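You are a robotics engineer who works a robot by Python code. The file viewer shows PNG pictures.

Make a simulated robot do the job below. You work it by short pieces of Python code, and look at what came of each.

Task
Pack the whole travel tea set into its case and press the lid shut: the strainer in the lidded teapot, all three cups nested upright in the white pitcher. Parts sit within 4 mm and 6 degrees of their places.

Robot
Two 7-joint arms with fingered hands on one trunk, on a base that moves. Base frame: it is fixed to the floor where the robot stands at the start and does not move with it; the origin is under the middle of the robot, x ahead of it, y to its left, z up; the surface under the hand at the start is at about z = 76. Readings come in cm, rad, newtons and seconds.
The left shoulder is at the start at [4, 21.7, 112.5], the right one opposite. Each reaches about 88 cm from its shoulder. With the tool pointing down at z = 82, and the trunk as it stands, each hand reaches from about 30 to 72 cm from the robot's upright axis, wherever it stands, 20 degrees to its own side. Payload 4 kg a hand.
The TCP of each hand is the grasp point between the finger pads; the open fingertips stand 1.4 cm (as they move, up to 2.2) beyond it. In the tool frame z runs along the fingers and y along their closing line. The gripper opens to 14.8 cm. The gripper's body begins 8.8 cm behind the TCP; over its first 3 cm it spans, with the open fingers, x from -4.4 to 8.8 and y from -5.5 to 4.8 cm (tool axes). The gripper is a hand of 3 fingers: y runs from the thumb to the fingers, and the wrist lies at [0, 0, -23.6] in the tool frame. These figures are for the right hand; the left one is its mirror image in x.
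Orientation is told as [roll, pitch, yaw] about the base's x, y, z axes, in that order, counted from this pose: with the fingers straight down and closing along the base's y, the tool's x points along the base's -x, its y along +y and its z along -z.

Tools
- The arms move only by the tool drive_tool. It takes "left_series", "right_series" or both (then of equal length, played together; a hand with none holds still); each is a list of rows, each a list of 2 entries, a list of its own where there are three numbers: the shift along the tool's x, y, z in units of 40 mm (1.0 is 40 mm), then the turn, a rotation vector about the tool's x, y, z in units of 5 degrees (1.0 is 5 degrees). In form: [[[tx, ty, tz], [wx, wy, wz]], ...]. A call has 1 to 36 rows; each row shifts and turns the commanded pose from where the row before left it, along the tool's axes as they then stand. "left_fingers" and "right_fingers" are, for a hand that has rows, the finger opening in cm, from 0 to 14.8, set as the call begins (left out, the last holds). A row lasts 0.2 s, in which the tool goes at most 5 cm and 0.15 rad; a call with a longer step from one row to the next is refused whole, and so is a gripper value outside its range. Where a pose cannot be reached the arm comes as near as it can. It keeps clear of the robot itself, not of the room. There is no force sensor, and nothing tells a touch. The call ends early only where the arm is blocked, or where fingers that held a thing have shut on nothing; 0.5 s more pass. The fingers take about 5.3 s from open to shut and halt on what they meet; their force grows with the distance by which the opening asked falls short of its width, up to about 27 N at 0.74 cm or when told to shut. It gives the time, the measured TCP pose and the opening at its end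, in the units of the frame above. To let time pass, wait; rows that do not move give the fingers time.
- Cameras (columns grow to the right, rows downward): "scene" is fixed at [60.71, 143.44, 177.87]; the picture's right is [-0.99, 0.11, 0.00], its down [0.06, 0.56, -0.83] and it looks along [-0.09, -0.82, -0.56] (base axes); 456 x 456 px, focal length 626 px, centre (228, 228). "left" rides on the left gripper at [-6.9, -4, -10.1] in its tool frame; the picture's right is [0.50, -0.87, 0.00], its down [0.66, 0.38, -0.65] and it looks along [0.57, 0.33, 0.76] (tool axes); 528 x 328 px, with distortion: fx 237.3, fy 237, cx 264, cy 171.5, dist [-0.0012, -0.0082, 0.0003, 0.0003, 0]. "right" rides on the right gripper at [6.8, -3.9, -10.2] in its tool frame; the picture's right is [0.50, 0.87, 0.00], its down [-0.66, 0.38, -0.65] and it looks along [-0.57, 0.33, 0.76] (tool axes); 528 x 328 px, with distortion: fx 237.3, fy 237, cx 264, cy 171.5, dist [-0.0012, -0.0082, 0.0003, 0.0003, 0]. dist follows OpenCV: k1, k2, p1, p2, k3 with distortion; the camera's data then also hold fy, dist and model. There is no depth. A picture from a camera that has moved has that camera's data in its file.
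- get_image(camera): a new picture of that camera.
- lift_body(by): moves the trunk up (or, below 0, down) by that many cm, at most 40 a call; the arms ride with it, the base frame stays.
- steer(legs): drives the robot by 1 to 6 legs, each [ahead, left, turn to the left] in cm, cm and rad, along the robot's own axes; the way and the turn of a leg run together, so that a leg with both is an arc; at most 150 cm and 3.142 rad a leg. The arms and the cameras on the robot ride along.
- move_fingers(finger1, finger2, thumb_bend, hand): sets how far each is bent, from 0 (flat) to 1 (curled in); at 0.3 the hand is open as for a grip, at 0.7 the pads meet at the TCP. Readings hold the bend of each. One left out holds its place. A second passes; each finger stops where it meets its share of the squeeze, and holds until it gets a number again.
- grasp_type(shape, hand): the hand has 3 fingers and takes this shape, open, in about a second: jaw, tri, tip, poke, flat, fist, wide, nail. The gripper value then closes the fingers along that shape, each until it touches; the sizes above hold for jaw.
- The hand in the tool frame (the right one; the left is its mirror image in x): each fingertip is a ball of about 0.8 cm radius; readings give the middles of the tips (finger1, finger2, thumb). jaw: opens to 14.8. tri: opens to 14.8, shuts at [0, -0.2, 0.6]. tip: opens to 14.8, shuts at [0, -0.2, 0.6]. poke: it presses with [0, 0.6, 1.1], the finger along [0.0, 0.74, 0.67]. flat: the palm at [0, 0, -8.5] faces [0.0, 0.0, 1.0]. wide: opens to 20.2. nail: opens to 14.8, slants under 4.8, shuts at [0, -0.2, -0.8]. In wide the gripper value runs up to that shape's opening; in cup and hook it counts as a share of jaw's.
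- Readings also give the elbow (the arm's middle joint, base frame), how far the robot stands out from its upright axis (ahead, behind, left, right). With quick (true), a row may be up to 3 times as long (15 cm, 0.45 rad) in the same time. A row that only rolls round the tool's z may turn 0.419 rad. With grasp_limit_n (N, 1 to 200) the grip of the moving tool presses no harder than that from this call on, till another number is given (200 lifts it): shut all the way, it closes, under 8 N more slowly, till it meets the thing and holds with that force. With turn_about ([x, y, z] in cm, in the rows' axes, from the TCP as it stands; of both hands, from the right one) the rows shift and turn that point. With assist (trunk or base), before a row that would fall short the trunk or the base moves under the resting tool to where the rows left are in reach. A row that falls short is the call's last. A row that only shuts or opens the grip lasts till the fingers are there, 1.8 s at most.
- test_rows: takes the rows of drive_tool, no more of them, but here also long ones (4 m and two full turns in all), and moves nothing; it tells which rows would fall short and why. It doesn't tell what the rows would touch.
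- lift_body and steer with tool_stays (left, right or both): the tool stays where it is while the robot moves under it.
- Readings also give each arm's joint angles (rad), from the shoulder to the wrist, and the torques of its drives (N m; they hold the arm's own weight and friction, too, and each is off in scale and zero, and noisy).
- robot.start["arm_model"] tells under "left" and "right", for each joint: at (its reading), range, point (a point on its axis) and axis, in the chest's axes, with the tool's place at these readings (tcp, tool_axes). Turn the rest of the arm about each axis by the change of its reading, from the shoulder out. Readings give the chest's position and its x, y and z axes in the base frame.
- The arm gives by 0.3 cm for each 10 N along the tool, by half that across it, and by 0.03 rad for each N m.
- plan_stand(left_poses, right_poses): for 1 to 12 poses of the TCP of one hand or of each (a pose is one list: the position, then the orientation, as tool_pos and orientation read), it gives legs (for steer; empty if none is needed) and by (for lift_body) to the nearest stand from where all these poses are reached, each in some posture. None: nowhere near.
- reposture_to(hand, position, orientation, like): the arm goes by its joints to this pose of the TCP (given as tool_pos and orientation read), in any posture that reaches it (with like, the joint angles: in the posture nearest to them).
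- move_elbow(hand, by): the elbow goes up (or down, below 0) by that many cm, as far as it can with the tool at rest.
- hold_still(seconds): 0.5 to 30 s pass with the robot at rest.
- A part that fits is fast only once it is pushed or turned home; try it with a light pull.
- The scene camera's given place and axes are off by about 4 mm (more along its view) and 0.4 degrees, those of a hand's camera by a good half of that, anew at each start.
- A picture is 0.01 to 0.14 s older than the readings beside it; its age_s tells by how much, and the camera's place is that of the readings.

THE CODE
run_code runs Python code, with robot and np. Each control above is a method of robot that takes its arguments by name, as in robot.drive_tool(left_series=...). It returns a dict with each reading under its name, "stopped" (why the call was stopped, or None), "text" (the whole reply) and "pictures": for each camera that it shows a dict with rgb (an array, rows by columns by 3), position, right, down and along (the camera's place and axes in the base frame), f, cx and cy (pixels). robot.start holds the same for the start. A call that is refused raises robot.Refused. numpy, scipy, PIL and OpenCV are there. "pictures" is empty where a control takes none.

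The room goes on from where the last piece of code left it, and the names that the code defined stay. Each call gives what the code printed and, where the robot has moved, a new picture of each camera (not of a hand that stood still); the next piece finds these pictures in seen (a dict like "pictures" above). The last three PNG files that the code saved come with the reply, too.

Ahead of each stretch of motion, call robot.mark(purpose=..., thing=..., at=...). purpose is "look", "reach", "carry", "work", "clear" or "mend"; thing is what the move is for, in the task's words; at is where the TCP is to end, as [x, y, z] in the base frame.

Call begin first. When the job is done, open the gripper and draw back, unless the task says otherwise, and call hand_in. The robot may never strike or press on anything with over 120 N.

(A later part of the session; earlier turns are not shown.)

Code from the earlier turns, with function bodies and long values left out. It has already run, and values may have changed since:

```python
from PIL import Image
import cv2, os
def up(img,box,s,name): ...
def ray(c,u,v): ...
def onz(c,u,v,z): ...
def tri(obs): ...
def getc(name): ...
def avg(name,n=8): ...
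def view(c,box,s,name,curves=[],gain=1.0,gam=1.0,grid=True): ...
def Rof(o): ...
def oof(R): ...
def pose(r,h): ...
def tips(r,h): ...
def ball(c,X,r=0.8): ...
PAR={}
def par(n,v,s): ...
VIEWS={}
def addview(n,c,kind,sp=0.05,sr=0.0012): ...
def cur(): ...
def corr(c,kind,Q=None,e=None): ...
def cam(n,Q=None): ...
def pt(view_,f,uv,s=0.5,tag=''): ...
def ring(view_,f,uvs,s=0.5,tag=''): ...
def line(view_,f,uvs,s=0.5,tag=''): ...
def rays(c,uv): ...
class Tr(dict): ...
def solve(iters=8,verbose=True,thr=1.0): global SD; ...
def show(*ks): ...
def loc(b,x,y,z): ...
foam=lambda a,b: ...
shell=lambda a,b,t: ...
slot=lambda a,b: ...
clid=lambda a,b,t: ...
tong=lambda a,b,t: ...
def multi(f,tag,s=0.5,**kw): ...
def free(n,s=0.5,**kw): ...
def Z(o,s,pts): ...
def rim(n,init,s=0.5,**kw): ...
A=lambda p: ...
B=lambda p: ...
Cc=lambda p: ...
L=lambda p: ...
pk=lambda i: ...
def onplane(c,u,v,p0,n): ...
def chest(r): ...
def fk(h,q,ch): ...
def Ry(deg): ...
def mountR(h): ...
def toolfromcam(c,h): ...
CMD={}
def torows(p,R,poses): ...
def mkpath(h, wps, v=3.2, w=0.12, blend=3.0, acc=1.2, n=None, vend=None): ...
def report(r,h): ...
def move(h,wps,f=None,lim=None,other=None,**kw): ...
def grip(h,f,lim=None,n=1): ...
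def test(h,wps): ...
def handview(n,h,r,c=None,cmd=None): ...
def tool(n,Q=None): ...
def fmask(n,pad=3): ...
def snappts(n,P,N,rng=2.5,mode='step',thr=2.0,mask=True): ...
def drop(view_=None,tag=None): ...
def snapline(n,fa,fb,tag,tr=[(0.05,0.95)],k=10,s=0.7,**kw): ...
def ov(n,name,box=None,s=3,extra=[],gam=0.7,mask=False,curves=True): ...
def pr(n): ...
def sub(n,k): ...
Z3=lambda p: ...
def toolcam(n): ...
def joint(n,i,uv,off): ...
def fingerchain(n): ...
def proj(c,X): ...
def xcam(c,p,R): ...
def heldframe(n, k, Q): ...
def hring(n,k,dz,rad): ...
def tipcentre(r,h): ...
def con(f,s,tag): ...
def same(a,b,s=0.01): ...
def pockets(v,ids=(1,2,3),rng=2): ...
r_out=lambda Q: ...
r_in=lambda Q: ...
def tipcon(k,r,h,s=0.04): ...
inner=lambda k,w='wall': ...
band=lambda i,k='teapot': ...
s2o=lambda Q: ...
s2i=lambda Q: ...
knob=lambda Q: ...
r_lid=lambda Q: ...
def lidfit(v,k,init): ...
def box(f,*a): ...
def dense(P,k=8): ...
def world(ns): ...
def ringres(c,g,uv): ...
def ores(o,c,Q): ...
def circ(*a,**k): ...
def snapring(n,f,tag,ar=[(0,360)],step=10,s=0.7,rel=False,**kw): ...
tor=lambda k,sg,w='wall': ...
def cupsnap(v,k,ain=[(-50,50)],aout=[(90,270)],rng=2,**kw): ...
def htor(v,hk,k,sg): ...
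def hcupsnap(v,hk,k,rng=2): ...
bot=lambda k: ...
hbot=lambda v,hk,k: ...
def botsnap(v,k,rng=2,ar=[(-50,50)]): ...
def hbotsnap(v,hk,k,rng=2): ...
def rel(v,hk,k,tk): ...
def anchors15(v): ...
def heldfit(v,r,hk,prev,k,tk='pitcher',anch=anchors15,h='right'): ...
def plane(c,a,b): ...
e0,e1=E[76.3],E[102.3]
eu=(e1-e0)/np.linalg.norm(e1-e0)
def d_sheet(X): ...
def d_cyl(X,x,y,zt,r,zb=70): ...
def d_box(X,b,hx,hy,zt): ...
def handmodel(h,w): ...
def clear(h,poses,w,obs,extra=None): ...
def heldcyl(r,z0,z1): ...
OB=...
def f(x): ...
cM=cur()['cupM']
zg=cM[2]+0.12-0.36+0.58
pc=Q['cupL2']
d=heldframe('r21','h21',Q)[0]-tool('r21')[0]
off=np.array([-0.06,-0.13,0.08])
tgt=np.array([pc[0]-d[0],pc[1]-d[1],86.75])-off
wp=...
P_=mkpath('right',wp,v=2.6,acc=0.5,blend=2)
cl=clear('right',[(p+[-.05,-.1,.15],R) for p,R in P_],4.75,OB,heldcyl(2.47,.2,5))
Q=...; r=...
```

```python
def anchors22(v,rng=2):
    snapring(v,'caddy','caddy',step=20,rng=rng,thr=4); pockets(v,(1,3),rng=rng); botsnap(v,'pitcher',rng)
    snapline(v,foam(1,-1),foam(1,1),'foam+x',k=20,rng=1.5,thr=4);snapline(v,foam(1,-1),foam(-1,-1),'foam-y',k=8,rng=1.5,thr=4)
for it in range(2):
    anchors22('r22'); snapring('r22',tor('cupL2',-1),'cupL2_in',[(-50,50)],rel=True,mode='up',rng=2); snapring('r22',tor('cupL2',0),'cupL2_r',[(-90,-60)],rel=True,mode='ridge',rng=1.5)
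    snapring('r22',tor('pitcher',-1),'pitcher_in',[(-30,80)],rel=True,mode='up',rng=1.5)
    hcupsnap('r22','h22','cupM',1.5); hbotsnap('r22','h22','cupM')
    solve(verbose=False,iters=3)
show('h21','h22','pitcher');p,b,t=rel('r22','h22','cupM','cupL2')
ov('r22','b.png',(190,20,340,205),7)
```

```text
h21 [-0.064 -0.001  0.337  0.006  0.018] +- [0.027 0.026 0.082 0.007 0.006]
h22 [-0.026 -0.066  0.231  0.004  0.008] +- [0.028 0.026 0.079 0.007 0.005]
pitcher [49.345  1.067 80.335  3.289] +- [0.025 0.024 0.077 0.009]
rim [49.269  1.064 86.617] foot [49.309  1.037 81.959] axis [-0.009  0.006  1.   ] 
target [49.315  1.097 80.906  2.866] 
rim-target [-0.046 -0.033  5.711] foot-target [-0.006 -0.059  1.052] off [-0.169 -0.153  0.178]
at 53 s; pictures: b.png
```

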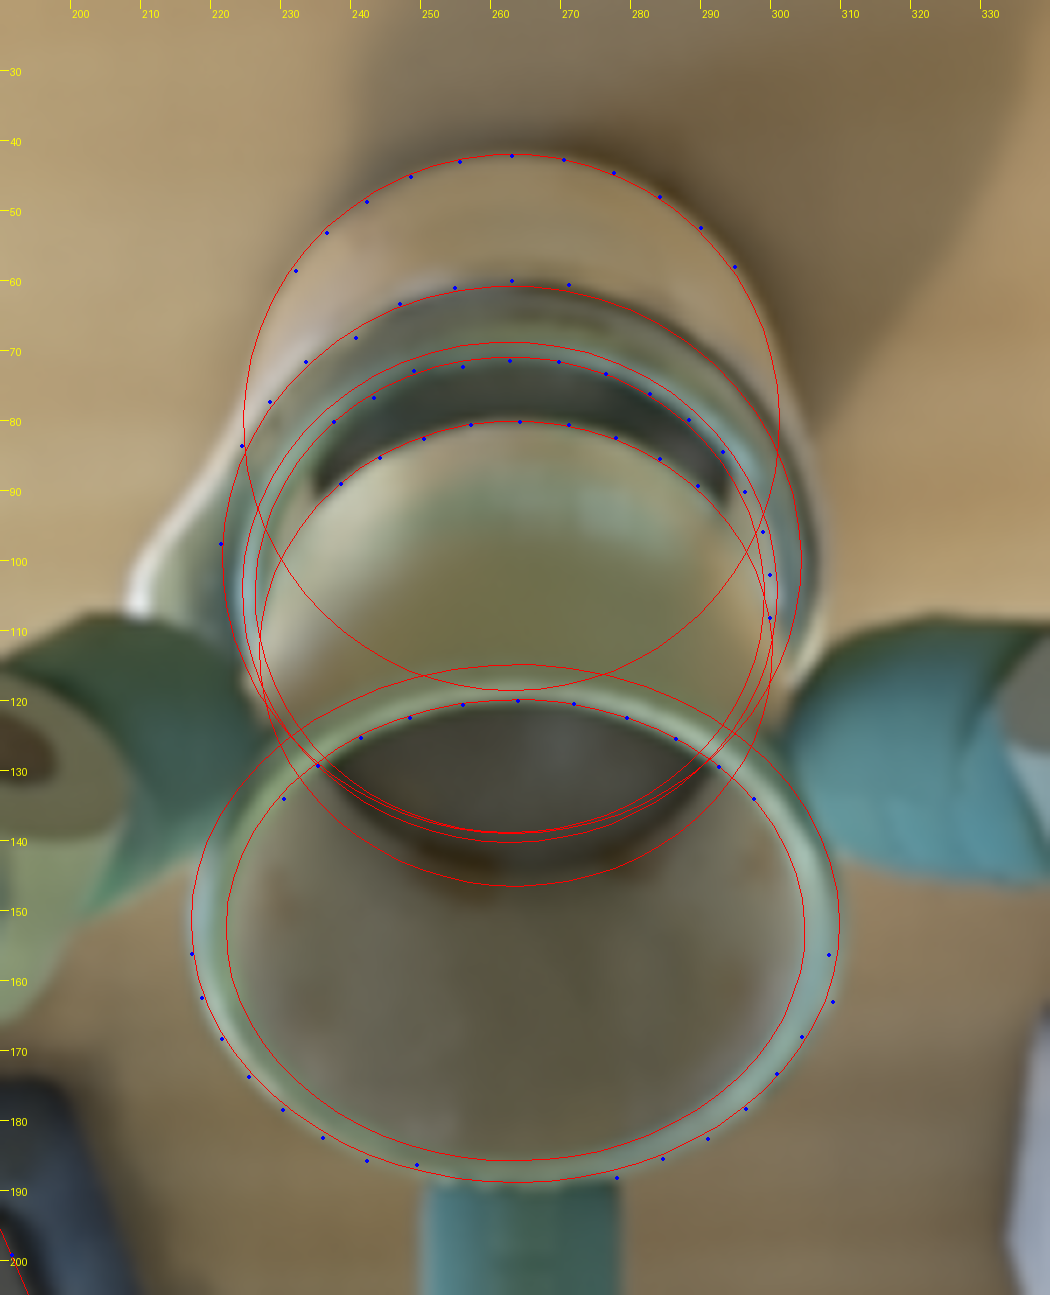

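```python
p0=CMD['right'][0]+[0.0,0.03,0]; p0[2]=82.25
r=move('right',[(p0,135)],v=0.8,acc=0.4)
handview('r23','right',r)
def diffv(a,b,box,s,name):
    x0,y0,x1,y1=box; ims=[np.clip(255*(VIEWS[v][0]['rgb'][y0:y1,x0:x1]/255)**.7,0,255).astype(np.uint8) for v in(a,b)]
    Image.fromarray(cv2.resize(np.concatenate(ims,1),None,fx=s,fy=s,interpolation=cv2.INTER_CUBIC)).save(name)
diffv('r22','r23',(190,20,340,205),5,'a.png')
```

```text
right t 54.8 stop None 
 cmd [49.41   1.182 82.25 ] [0.    0.    2.356] 
 cam [49.241  0.981 82.532] [0.002 0.003 2.353] 
 rd  [49.29  0.88 82.47] [0.003, 0.004, 2.357] 
 w 4.71 [[2.62, 1.64, 0.57], [-2.66, 1.49, 0.61], [0.05, -3.04, 0.49]] 
 q [1.604, 0.171, -1.826, 1.55, -2.004, 1.576, 0.122] elbow [40.66, -25.02, 113.16] chest [0.52, 0.17, 112.47] 
 tq [18.8, -0.57, 7.09, -0.37, -0.06, -0.11, -0.07]
at 55 s; pictures: scene, right, a.png
```

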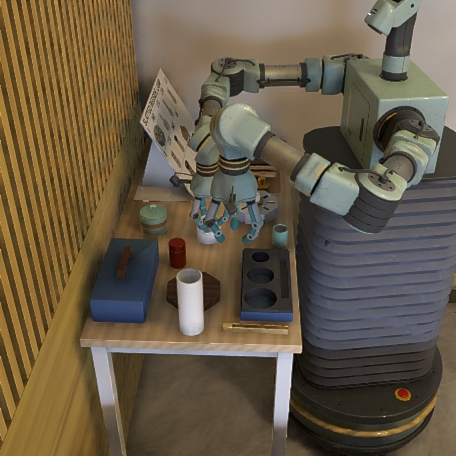

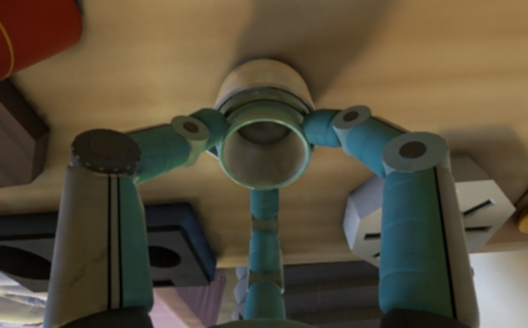

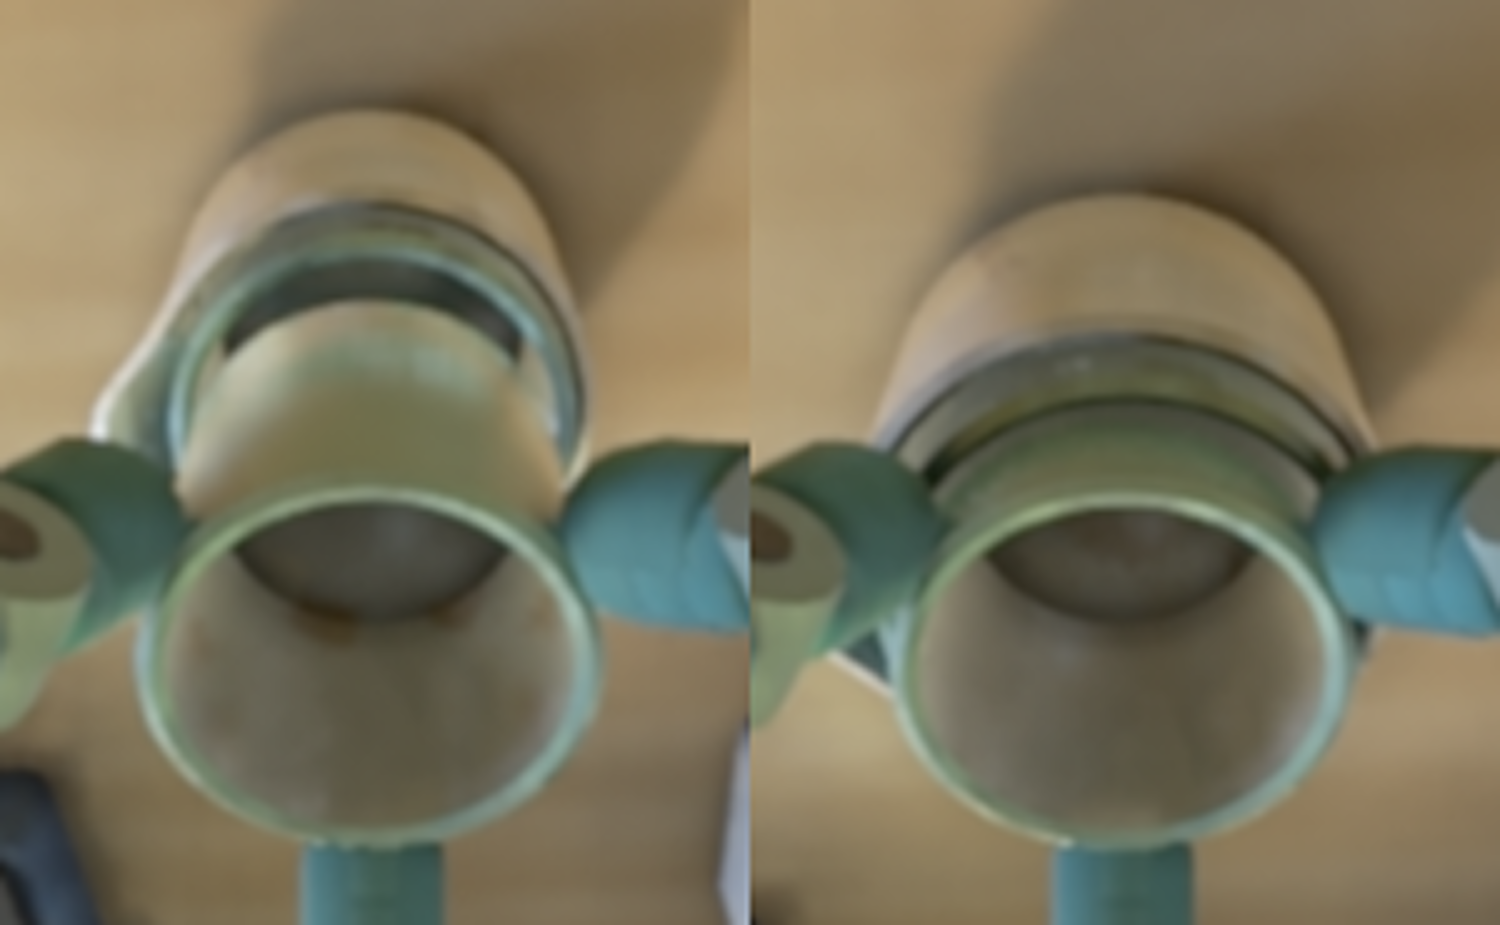

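```python
robot.mark(purpose='clear',thing='middle cup',at=[49.3,1.05,82.4])
r=grip('right',5.8)
handview('r24','right',r)
par('cupM2',[49.3,1.05,81.45,2.47],np.array([1,1,1,1])); con(lambda Q:Q['cupM2'][3]-Q['cupM'][3],0.002,'rr')
for it in range(2):
    anchors22('r24',3-it); cupsnap('r24','cupM2',aout=[(150,210)],rng=4-2*it)
    solve(verbose=False,iters=3)
show('cupM2','cupL2','pitcher','cupS')
ov('r24','b.png',(190,20,340,205),5,extra=[circ(*tor('cupL2',-1)(cur()))])
cS=cur()['cupS']
if abs(cur()['cupM2'][2]-81.45)<0.3:
    robot.mark(purpose='reach',thing='small cup',at=[float(cS[0]),float(cS[1]),81.3])
    r=move('right',[([49.41,1.18,86.5],135),([cS[0]+.12,cS[1]+.15,87],135),([cS[0]+.12,cS[1]+.15,83.8],135)],blend=2)
    handview('r25','right',r)
    ov('r25','a.png',extra=world(['pitcher','cupS']))
```

```text
right t 56.0 stop None 
 cmd [49.41   1.182 82.25 ] [0.    0.    2.356] 
 cam [49.238  1.    82.494] [0.002 0.002 2.354] 
 rd  [49.3   0.9  82.43] [0.001, 0.002, 2.357] 
 w 5.75 [[3.2, 1.86, 0.56], [-3.24, 1.75, 0.61], [-0.02, -3.6, 0.65]] 
 q [1.604, 0.171, -1.826, 1.55, -2.004, 1.576, 0.12] elbow [40.79, -25.28, 113.0] chest [0.51, 0.17, 112.47] 
 tq [19.1, 0.18, 7.13, -0.1, -0.04, 0.03, -0.06]
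cupM2 [49.034  1.059 81.177  2.471] +- [0.057 0.037 0.108 0.009]
cupL2 [49.316  1.086 80.907  2.865] +- [0.025 0.027 0.078 0.009]
pitcher [49.345  1.053 80.339  3.288] +- [0.023 0.022 0.077 0.009]
cupS [30.239  6.023 80.934  2.065] +- [0.044 0.048 0.082 0.021]
right t 59.4 stop None 
 cmd [30.359  6.173 83.8  ] [0.    0.    2.356] 
 cam [30.327  6.204 83.994] [0.001 0.003 2.357] 
 rd  [30.28  5.99 83.89] [0.003, 0.002, 2.355] 
 w 5.78 [[3.2, 1.86, 0.56], [-3.24, 1.75, 0.61], [-0.02, -3.6, 0.65]] 
 q [1.599, 0.021, -1.768, 2.096, -2.152, 1.665, 0.794] elbow [40.43, -19.56, 112.83] chest [0.47, 0.21, 112.47] 
 tq [15.86, 0.16, 6.7, 0.67, 0.02, -0.03, -0.13]
at 59 s; pictures: scene, right, b.png, a.png
```

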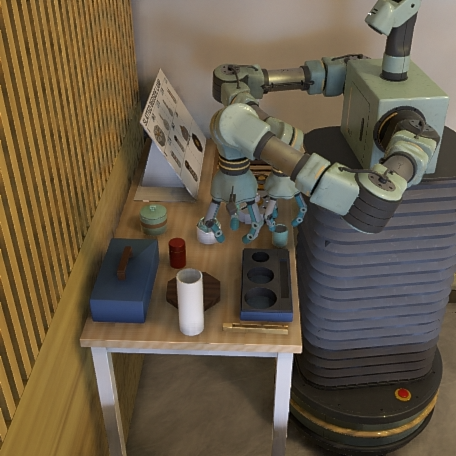

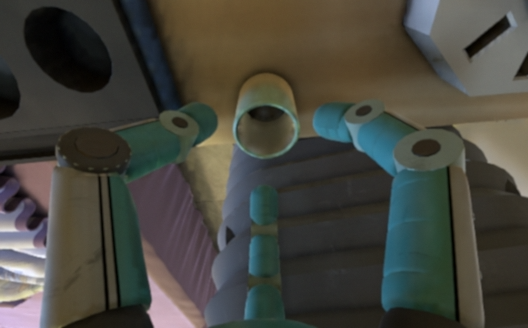

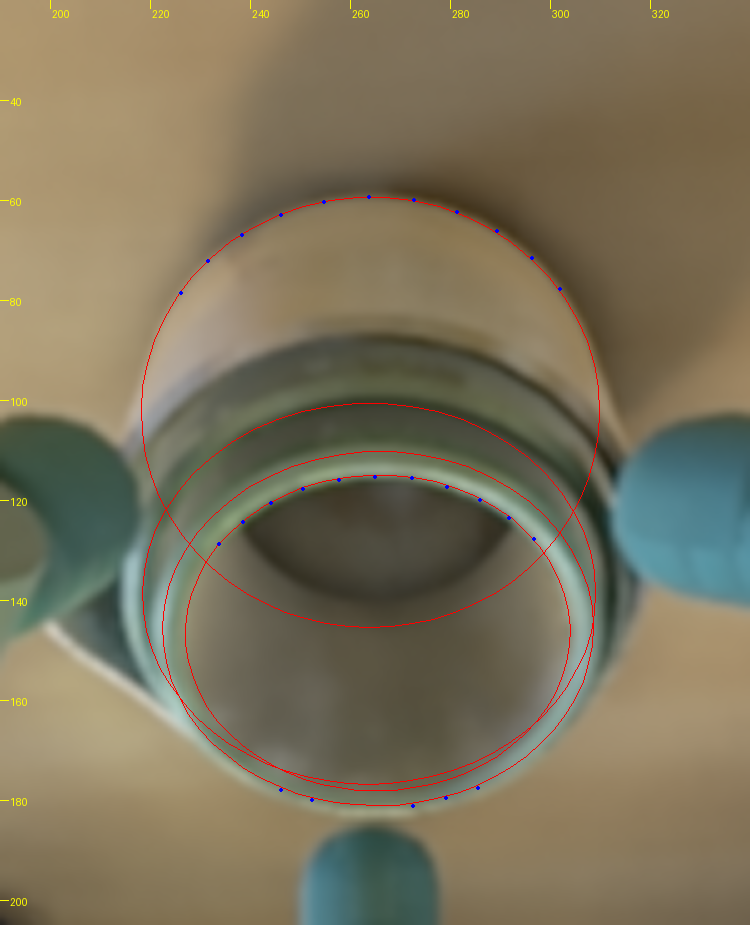

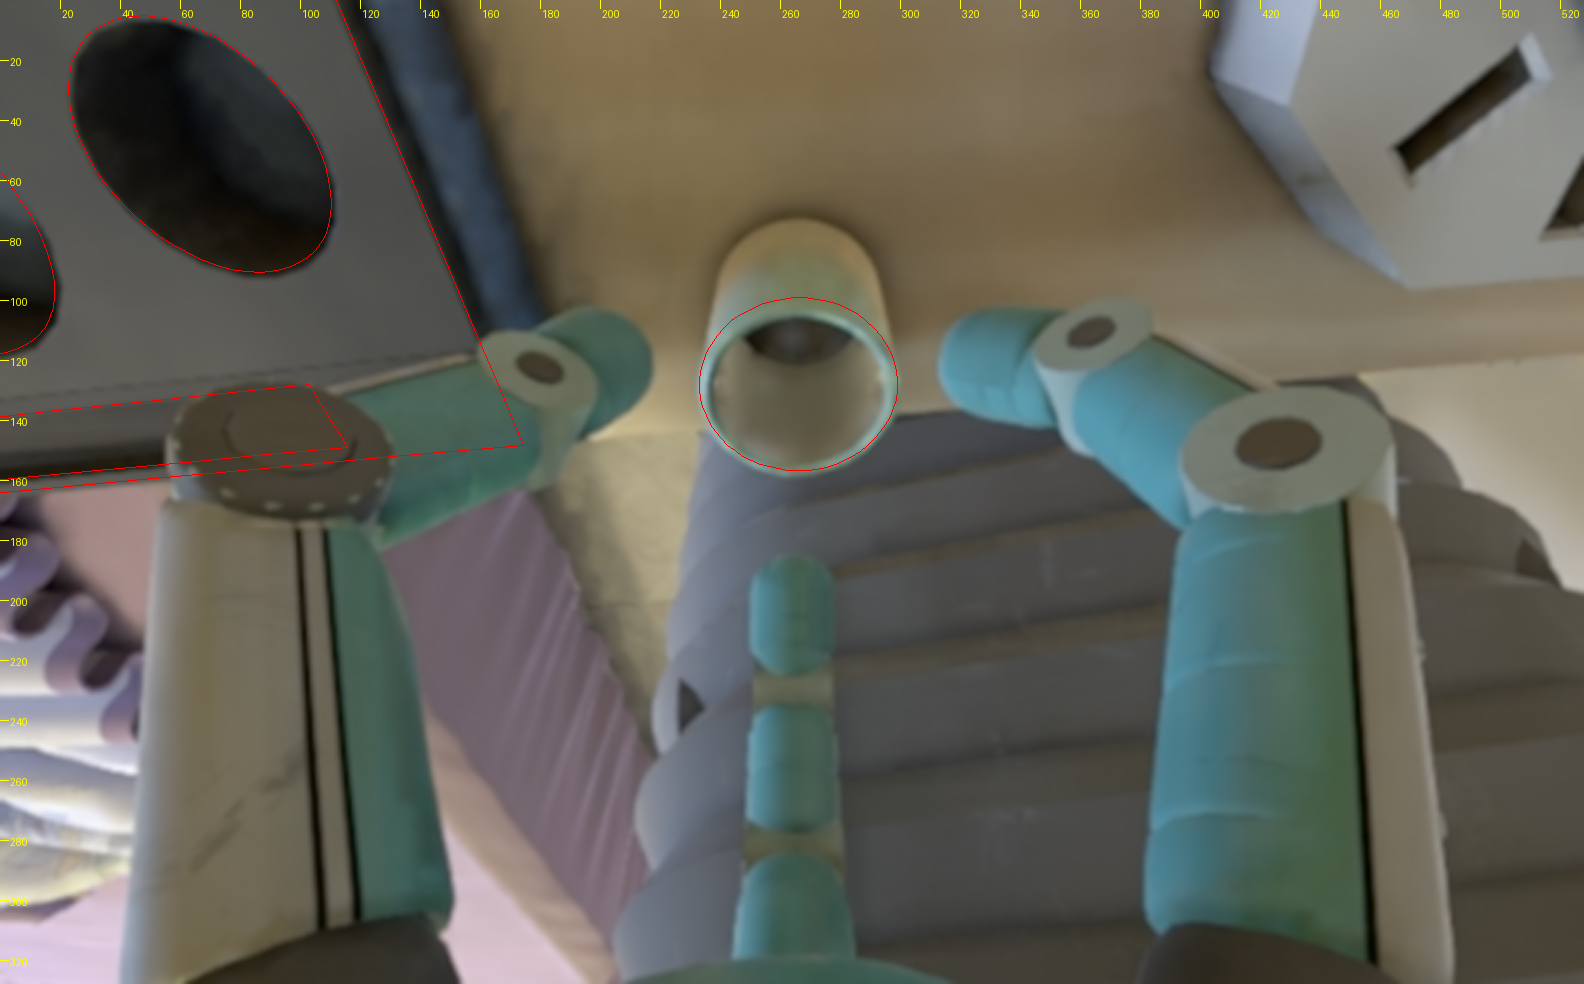

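```python
drop('r24','cupM2'); ring('r24',tor('cupM2',1),Z((190,20),5,[(380,817),(290,796),(470,797),(240,765)]),.5,'cupM2')
del VIEWS['l2'];del PAR['v_l2']
handview('l3','left',r)
solve(verbose=False,iters=3)
for it in range(2):
    pockets('l3'); snapring('l3','caddy','caddy',[(90,270)],rel=True,step=20,rng=2); botsnap('l3','pitcher',1.5)
    for i in(0,1): snapring('l3',band(i),'b%d'%i,[(-50,50)],rel=True,step=20,rng=2)
    cupsnap('l3','cupM2',aout=[(140,220)],step=20,rng=1.2)
    cupsnap('r25','cupS',rng=3-it); botsnap('r25','cupS',3-it); pockets('r25',(2,3),3-it); snapline('r25',foam(1,-1),foam(-1,-1),'foam-y',k=12,rng=1.5,thr=4)
    solve(verbose=False,iters=3)
show('cupM2','cupL2','pitcher','cupS','m_left');off=tool('r25')[0]-CMD['right'][0];print(off)
ov('l3','b.png',(270,185,335,250),12)
cS=cur()['cupS']; zg=cS[2]+0.12-0.38+0.58
r=move('right',[(np.array([cS[0],cS[1],zg])-off,135)],v=1.2,acc=0.6)
handview('r26','right',r)
r=grip('right',0,lim=6)
handview('r27','right',r)
par('h27',[0,0,0.3,0,0],np.array([.3,.3,.3,.03,.03])); tipcon('h27',r,'right',0.07)
for it in range(2):
    cupsnap('r26','cupS',rng=3-it); botsnap('r26','cupS')
    for v in('r26','r27'):
        pockets(v,(2,3),3-it); snapline(v,foam(1,-1),foam(-1,-1),'foam-y',k=12,rng=2,thr=4)
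    hcupsnap('r27','h27','cupS',3.5-1.5*it); hbotsnap('r27','h27','cupS',3)
    solve(verbose=False,iters=3)
show('cupS','h27');print(tool('r26')[0],tool('r27')[0],heldframe('r27','h27',cur())[0])
ov('r27','a.png')
```

```text
cupM2 [49.075  1.03  81.298  2.469] +- [0.046 0.034 0.092 0.009]
cupL2 [49.307  1.088 80.905  2.863] +- [0.024 0.026 0.078 0.009]
pitcher [49.336  1.054 80.337  3.287] +- [0.021 0.021 0.076 0.009]
cupS [30.207  6.009 80.92   2.035] +- [0.035 0.036 0.08  0.011]
m_left [-0.024  0.174  0.478 -0.001 -0.003  0.003] +- [0.096 0.096 0.091 0.002 0.002 0.002]
[ 0.006 -0.091  0.154]
right t 60.6 stop None 
 cmd [30.201  6.1   81.085] [0.    0.    2.356] 
 cam [30.071  5.967 81.341] [0.001 0.002 2.356] 
 rd  [30.09  5.96 81.18] [0.003, 0.002, 2.357] 
 w 5.78 [[3.2, 1.86, 0.56], [-3.24, 1.75, 0.61], [-0.02, -3.6, 0.65]] 
 q [1.55, 0.014, -1.82, 2.089, -2.21, 1.637, 0.817] elbow [40.56, -19.26, 111.0] chest [0.47, 0.21, 112.47] 
 tq [14.82, 0.09, 6.59, 1.21, -0.12, -0.03, -0.06]
right t 62.3 stop None 
 cmd [30.201  6.1   81.085] [0.    0.    2.356] 
 cam [30.065  5.951 81.34 ] [0.    0.002 2.356] 
 rd  [30.08  5.94 81.18] [0.001, 0.002, 2.357] 
 w 3.86 [[2.2, 1.28, 0.61], [-2.29, 1.33, 0.54], [-0.05, -2.82, 0.62]] 
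 q [1.55, 0.014, -1.82, 2.089, -2.211, 1.637, 0.819] elbow [40.56, -19.26, 111.0] chest [0.47, 0.21, 112.47] 
 tq [15.58, -0.51, 6.83, 1.13, 0.01, 0.07, -0.07]
cupS [30.199  5.997 80.922  2.024] +- [0.031 0.03  0.077 0.009]
h27 [-0.027 -0.133  0.372 -0.011  0.   ] +- [0.032 0.024 0.084 0.008 0.006]
[30.097  5.968 81.225] [30.089  5.948 81.215] [30.165  6.06  80.844]
at 62 s; pictures: scene, right, b.png, a.png
```

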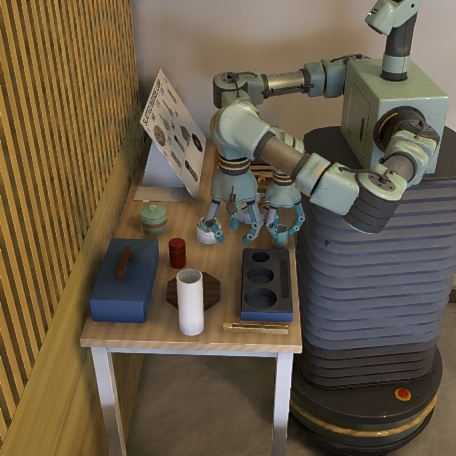

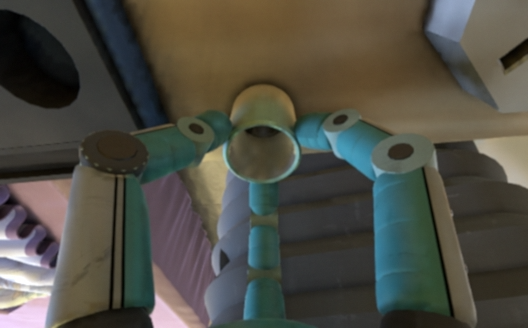

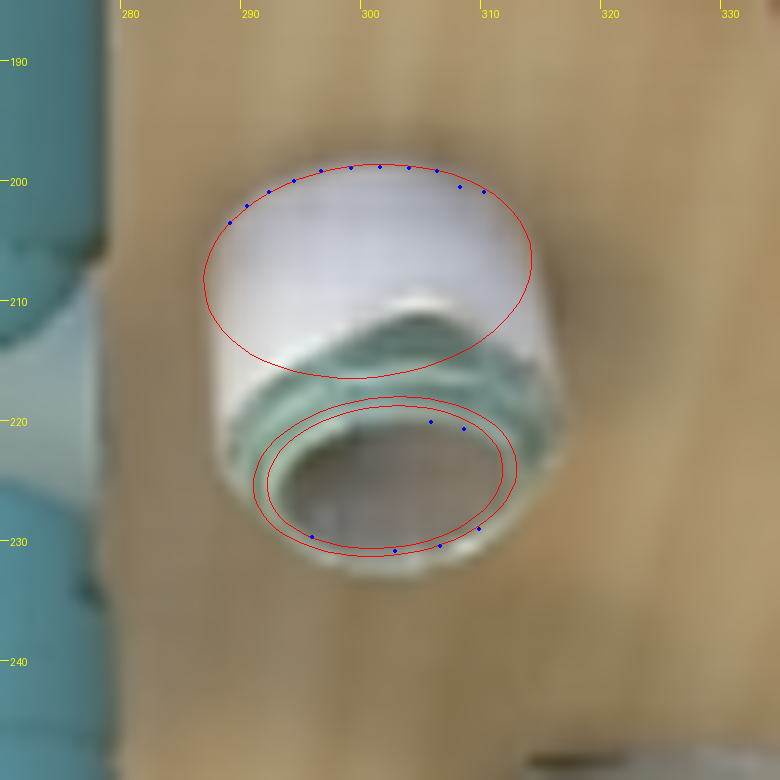

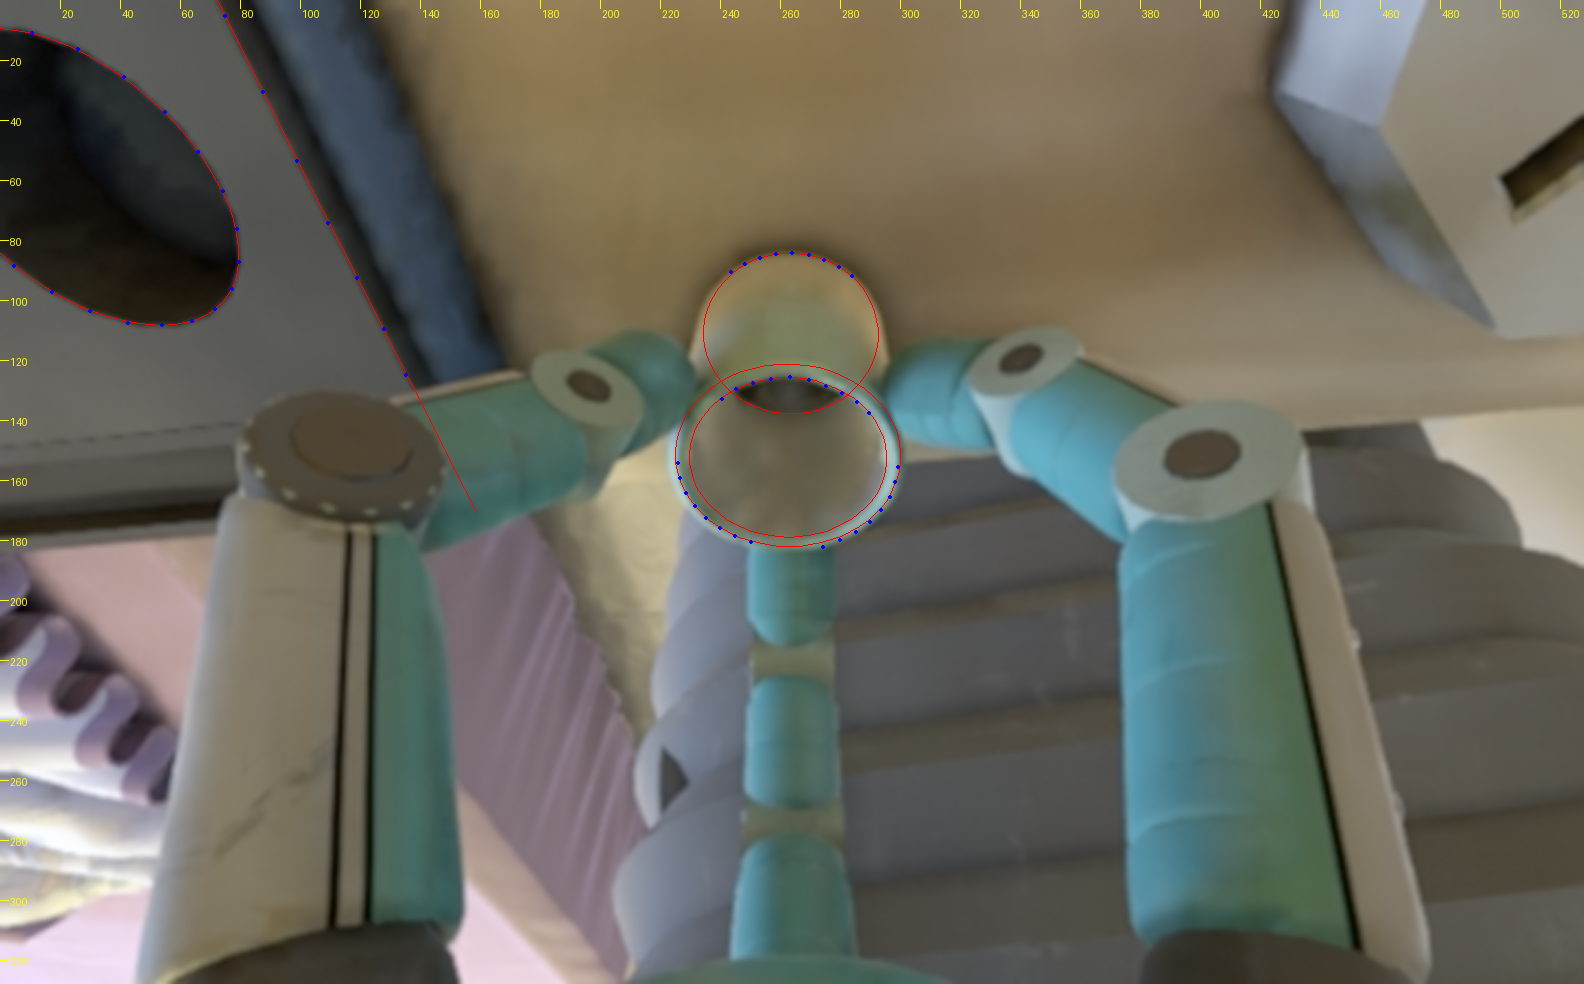

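```python
drop('l3','cupM2');drop('l3','cupM2_in');PAR['cupM2'][0][:3]=[49.25,1.0,81.55]
Zl=lambda p:Z((270,185),12,p)
ring('l3',tor('cupM2',1),Zl([(385,578),(310,562),(470,555),(260,495)]),.4,'cupM2');ring('l3',tor('cupM2',-1),Zl([(395,421),(330,433),(282,485),(470,432)]),.4,'cupM2_in')
solve(verbose=False,iters=4);show('cupM2')
Q=cur(); pc=Q['cupM2']; d=heldframe('r27','h27',Q)[0]-tool('r27')[0]
off=np.array([-0.1,-0.15,0.16]); tgt=np.array([pc[0]-d[0],pc[1]-d[1],87.45])-off
robot.mark(purpose='carry',thing='small cup into the middle cup',at=[float(pc[0]),float(pc[1]),83.0])
r=move('right',[(np.r_[CMD['right'][0][:2],88.5],135),(np.r_[tgt[:2],89.3],135),(tgt,135)],v=2.8,blend=2.5,acc=0.9)
handview('r28','right',r)
par('h28',PAR['h27'][0],np.array([.1,.1,.1,.015,.015]))
for it in range(2):
    anchors22('r28',3-it); snapring('r28',tor('cupM2',-1),'cupM2_in',[(-50,50)],rel=True,mode='up',rng=2.5-it/2)
    hcupsnap('r28','h28','cupS',1.5); hbotsnap('r28','h28','cupS')
    solve(verbose=False,iters=3)
show('h27','h28','cupL2');p,b,t=rel('r28','h28','cupS','cupM2')
ov('r28','b.png',(190,20,340,205),7);ov('r28','a.png',(190,20,340,205),7,curves=False)
```

```text
cupM2 [49.186  0.986 81.505  2.462] +- [0.037 0.032 0.082 0.008]
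right t 65.5 stop None 
 cmd [49.212  1.023 87.29 ] [0.    0.    2.356] 
 cam [49.264  0.802 87.526] [0.002 0.002 2.355] 
 rd  [49.23  0.7  87.4 ] [0.003, 0.002, 2.355] 
 w 3.9 [[2.35, 1.24, 0.62], [-2.29, 1.33, 0.54], [0.05, -2.9, 0.47]] 
 q [1.703, 0.185, -1.801, 1.58, -1.934, 1.632, 0.094] elbow [40.32, -25.52, 116.77] chest [0.52, 0.18, 112.47] 
 tq [18.65, -0.25, 7.12, -0.44, -0.12, -0.06, -0.03]
h27 [-0.033 -0.132  0.374 -0.011 -0.   ] +- [0.031 0.024 0.071 0.008 0.006]
h28 [-0.03  -0.161  0.389 -0.009 -0.003] +- [0.031 0.023 0.065 0.007 0.006]
cupL2 [49.313  1.086 80.899  2.86 ] +- [0.022 0.025 0.066 0.009]
rim [49.271  0.907 87.129] foot [49.225  0.872 82.19 ] axis [0.009 0.007 1.   ] 
target [49.217  1.018 81.524  2.459] 
rim-target [ 0.054 -0.111  5.606] foot-target [ 0.007 -0.146  0.667] off [-0.033 -0.249  0.229]
at 66 s; pictures: scene, right, b.png, a.png
```

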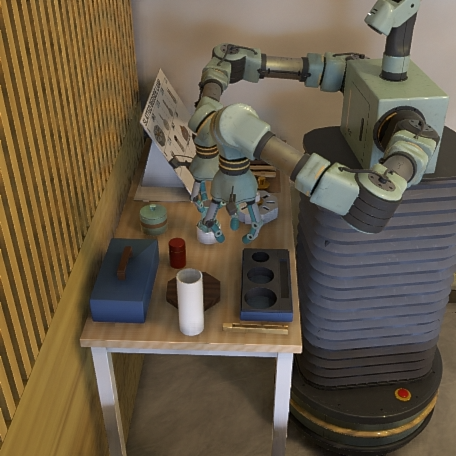

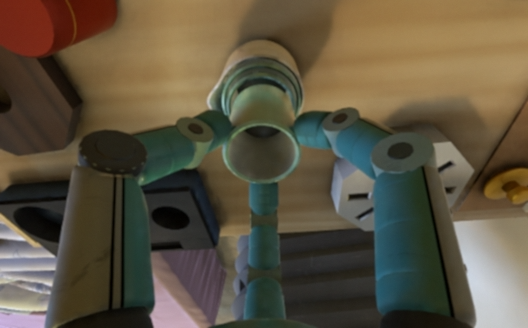

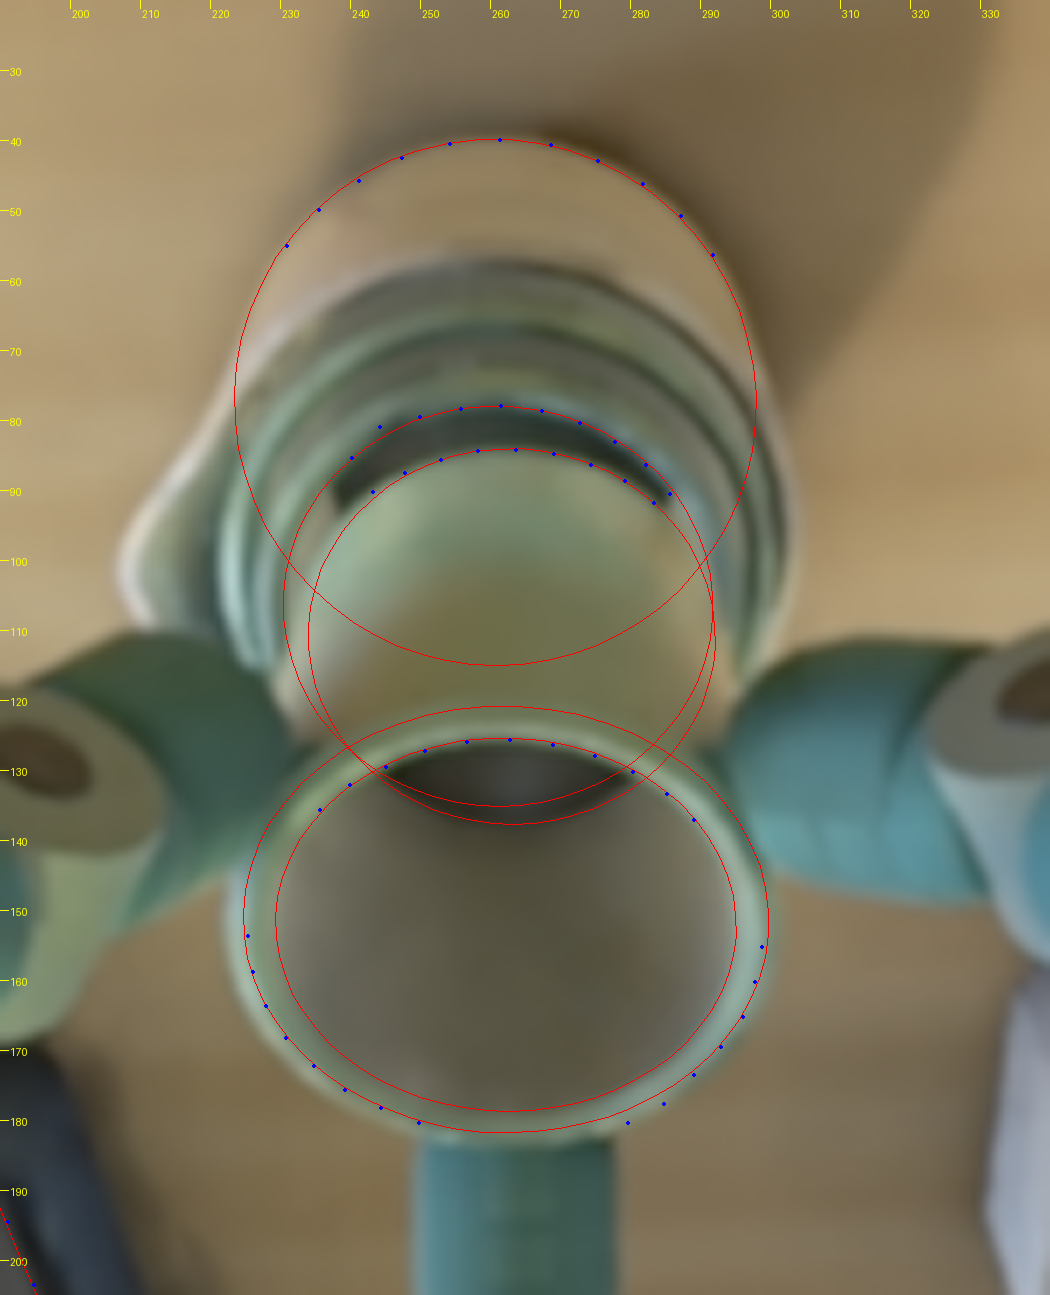

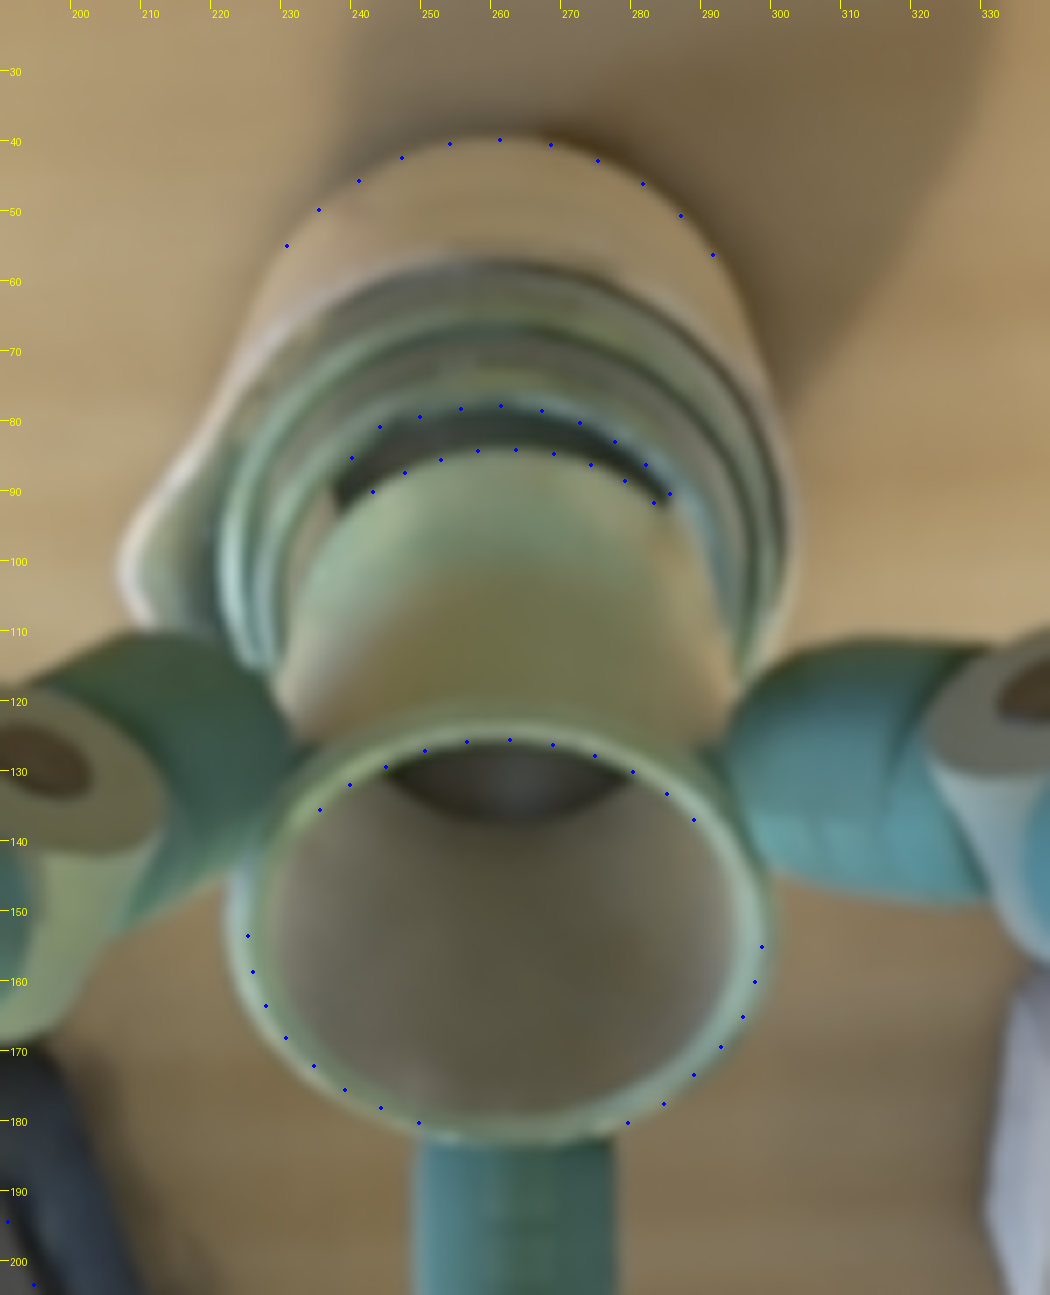

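```python
p0=CMD['right'][0]+[0.0,0.13,-0.35]; p1=p0.copy(); p1[2]=82.8
r=move('right',[(p0,135),(p1,135)],v=0.8,acc=0.25,vend=0.4)
handview('r29','right',r)
diffv('r28','r29',(190,20,340,205),5,'a.png')
```

```text
right t 67.6 stop None 
 cmd [49.212  1.153 82.8  ] [0.    0.    2.356] 
 cam [49.076  1.081 83.08 ] [0.002 0.003 2.357] 
 rd  [49.16  0.95 82.96] [0.003, 0.004, 2.357] 
 w 3.89 [[2.35, 1.24, 0.62], [-2.28, 1.15, 0.61], [0.05, -2.9, 0.47]] 
 q [1.623, 0.169, -1.834, 1.559, -1.984, 1.571, 0.129] elbow [40.45, -25.36, 113.87] chest [0.52, 0.17, 112.47] 
 tq [18.6, 0.34, 6.84, 0.03, -0.12, -0.15, -0.03]
at 68 s; pictures: scene, right, a.png
```

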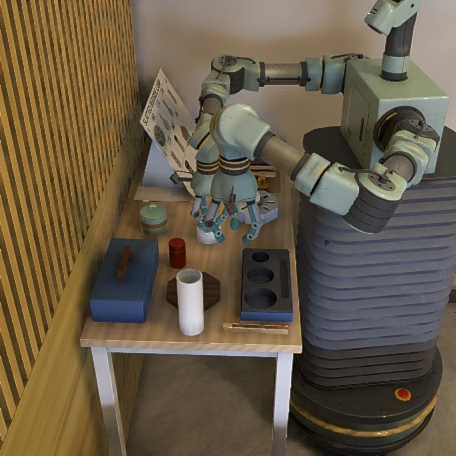

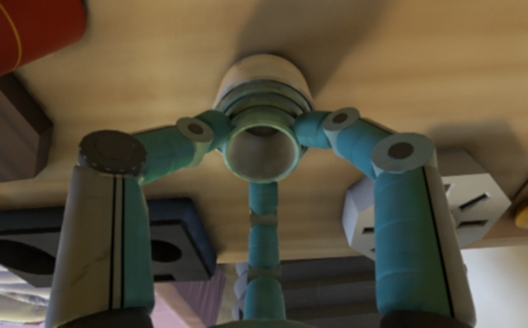

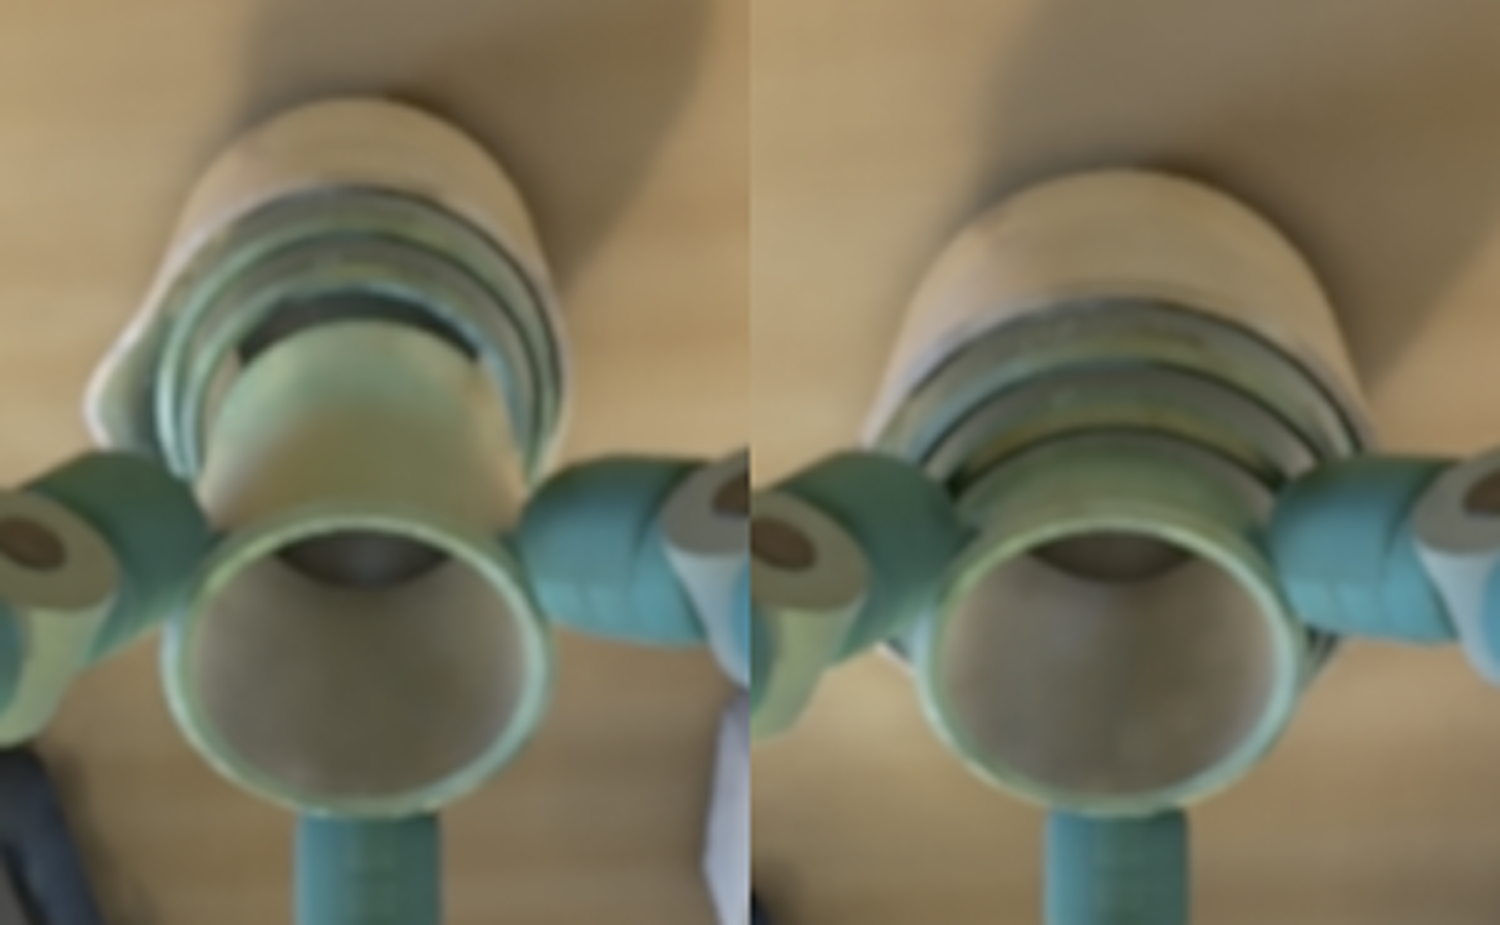

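```python
robot.mark(purpose='clear',thing='small cup',at=[36,-17,101])
r=grip('right',5.0)
handview('r30','right',r)
ov('r30','b.png',(190,20,340,205),5)
Q=cur();show('tongs','tongd','tube','shell','case')
OB['tube']=lambda X:d_cyl(X,56.55,36.05,91.3,2.95)
OB['case']=lambda X:d_box(X,cur()['case'],6.05,12.3,79.35)
OB['clid']=lambda X:d_box(X,cur()['clid'],6.1,12.3,82.8)
OB['oct']=lambda X:d_cyl(X,55,24.3,77.5,7.2)
psT=np.degrees(Q['tongs'][2])+120; gT=loc(Q['tongs'],4.9,0.5,77.65)
print(psT,gT,clear('left',[(gT,Ry(psT))],4.2,OB))
r=move('right',[([49.2,1.15,89],135),([36,-17,101],70)],other=('left',[([gT[0],gT[1],82],psT)],None))
handview('r31','right',r); handview('l4','left',r)
ov('l4','a.png',extra=world(['pitcher','caddy','tube'])+[dense(box(tong,1))]+[(ball(cam('l4'),ch[0]),'cyan') for ch in fingerchain('l4')])
ov('r31','c.png',extra=world(['pitcher','caddy','tube']))
```

```text
right t 68.7 stop None 
 cmd [49.212  1.153 82.8  ] [0.    0.    2.356] 
 cam [49.058  1.036 83.05 ] [0.002 0.002 2.357] 
 rd  [49.15  0.9  82.93] [0.003, 0.002, 2.357] 
 w 5.0 [[2.95, 1.62, 0.61], [-2.83, 1.57, 0.65], [-0.07, -3.27, 0.59]] 
 q [1.623, 0.171, -1.834, 1.56, -1.984, 1.569, 0.129] elbow [40.53, -25.14, 113.52] chest [0.51, 0.17, 112.47] 
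 tq [18.72, 0.4, 7.26, -0.2, -0.03, 0.03, -0.09]
tongs [42.164 39.067 -0.181] +- [0.05  0.06  0.004]
tongd [7.449 0.729 1.33 ] +- [0.03  0.033 0.078]
tube [56.604 36.087 91.22   2.886] +- [0.083 0.156 0.166 0.068]
shell [ 6.031 12.153  2.829] +- [0.043 0.06  0.163]
case [37.195 24.176 -0.16 ] +- [0.034 0.042 0.001]
109.63616399384198 [47.074 38.677 77.65 ] {'sheet': (50.71, 'j1', 0), 'teapot': (37.18, 'j1', 0), 'caddy': (21.06, 'j1', 0), 'wall': (30.38, 'j2', 0), 'tube': (1.8, 'j2', 0), 'case': (0.33, 'j1', 0), 'clid': (15.27, 'j2', 0), 'oct': (4.85, 'j1', 0)}
right t 72.7 stop None 
 cmd [ 36. -17. 101.] [0.    0.    1.222] 
 cam [ 35.944 -17.239 101.208] [ 0.002 -0.003  1.222] 
 rd  [ 35.96 -17.22 101.16] [-0.001, -0.003, 1.224] 
 w 5.04 [[2.9, 1.71, 0.61], [-2.9, 1.76, 0.68], [-0.07, -3.27, 0.59]] 
 q [1.93, 0.768, -1.55, 2.248, -1.848, 1.974, 1.192] elbow [30.43, -44.78, 122.7] chest [0.51, 0.15, 112.4] 
 tq [13.66, -1.98, 6.02, -1.81, -0.02, 0.06, -0.08]
left t 72.7 stop None 
 cmd [47.074 38.677 82.   ] [0.    0.    1.914] 
 cam [46.943 38.461 82.023] [0.003 0.002 1.911] 
 rd  [46.86 38.57 82.06] [0.002, 0.002, 1.912] 
 w 4.21 [[-2.5, 1.45, 0.62], [2.51, 1.49, 0.57], [-0.02, -2.91, 0.59]] 
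 q [1.234, 1.094, -1.311, 1.758, -2.334, 1.888, 0.379] elbow [22.44, 52.72, 106.74] chest [0.51, 0.15, 112.4] 
 tq [10.09, 3.96, 7.53, 1.12, 0.09, 0.08, 0.05]
at 73 s; pictures: scene, right, left, b.png, a.png, c.png
```

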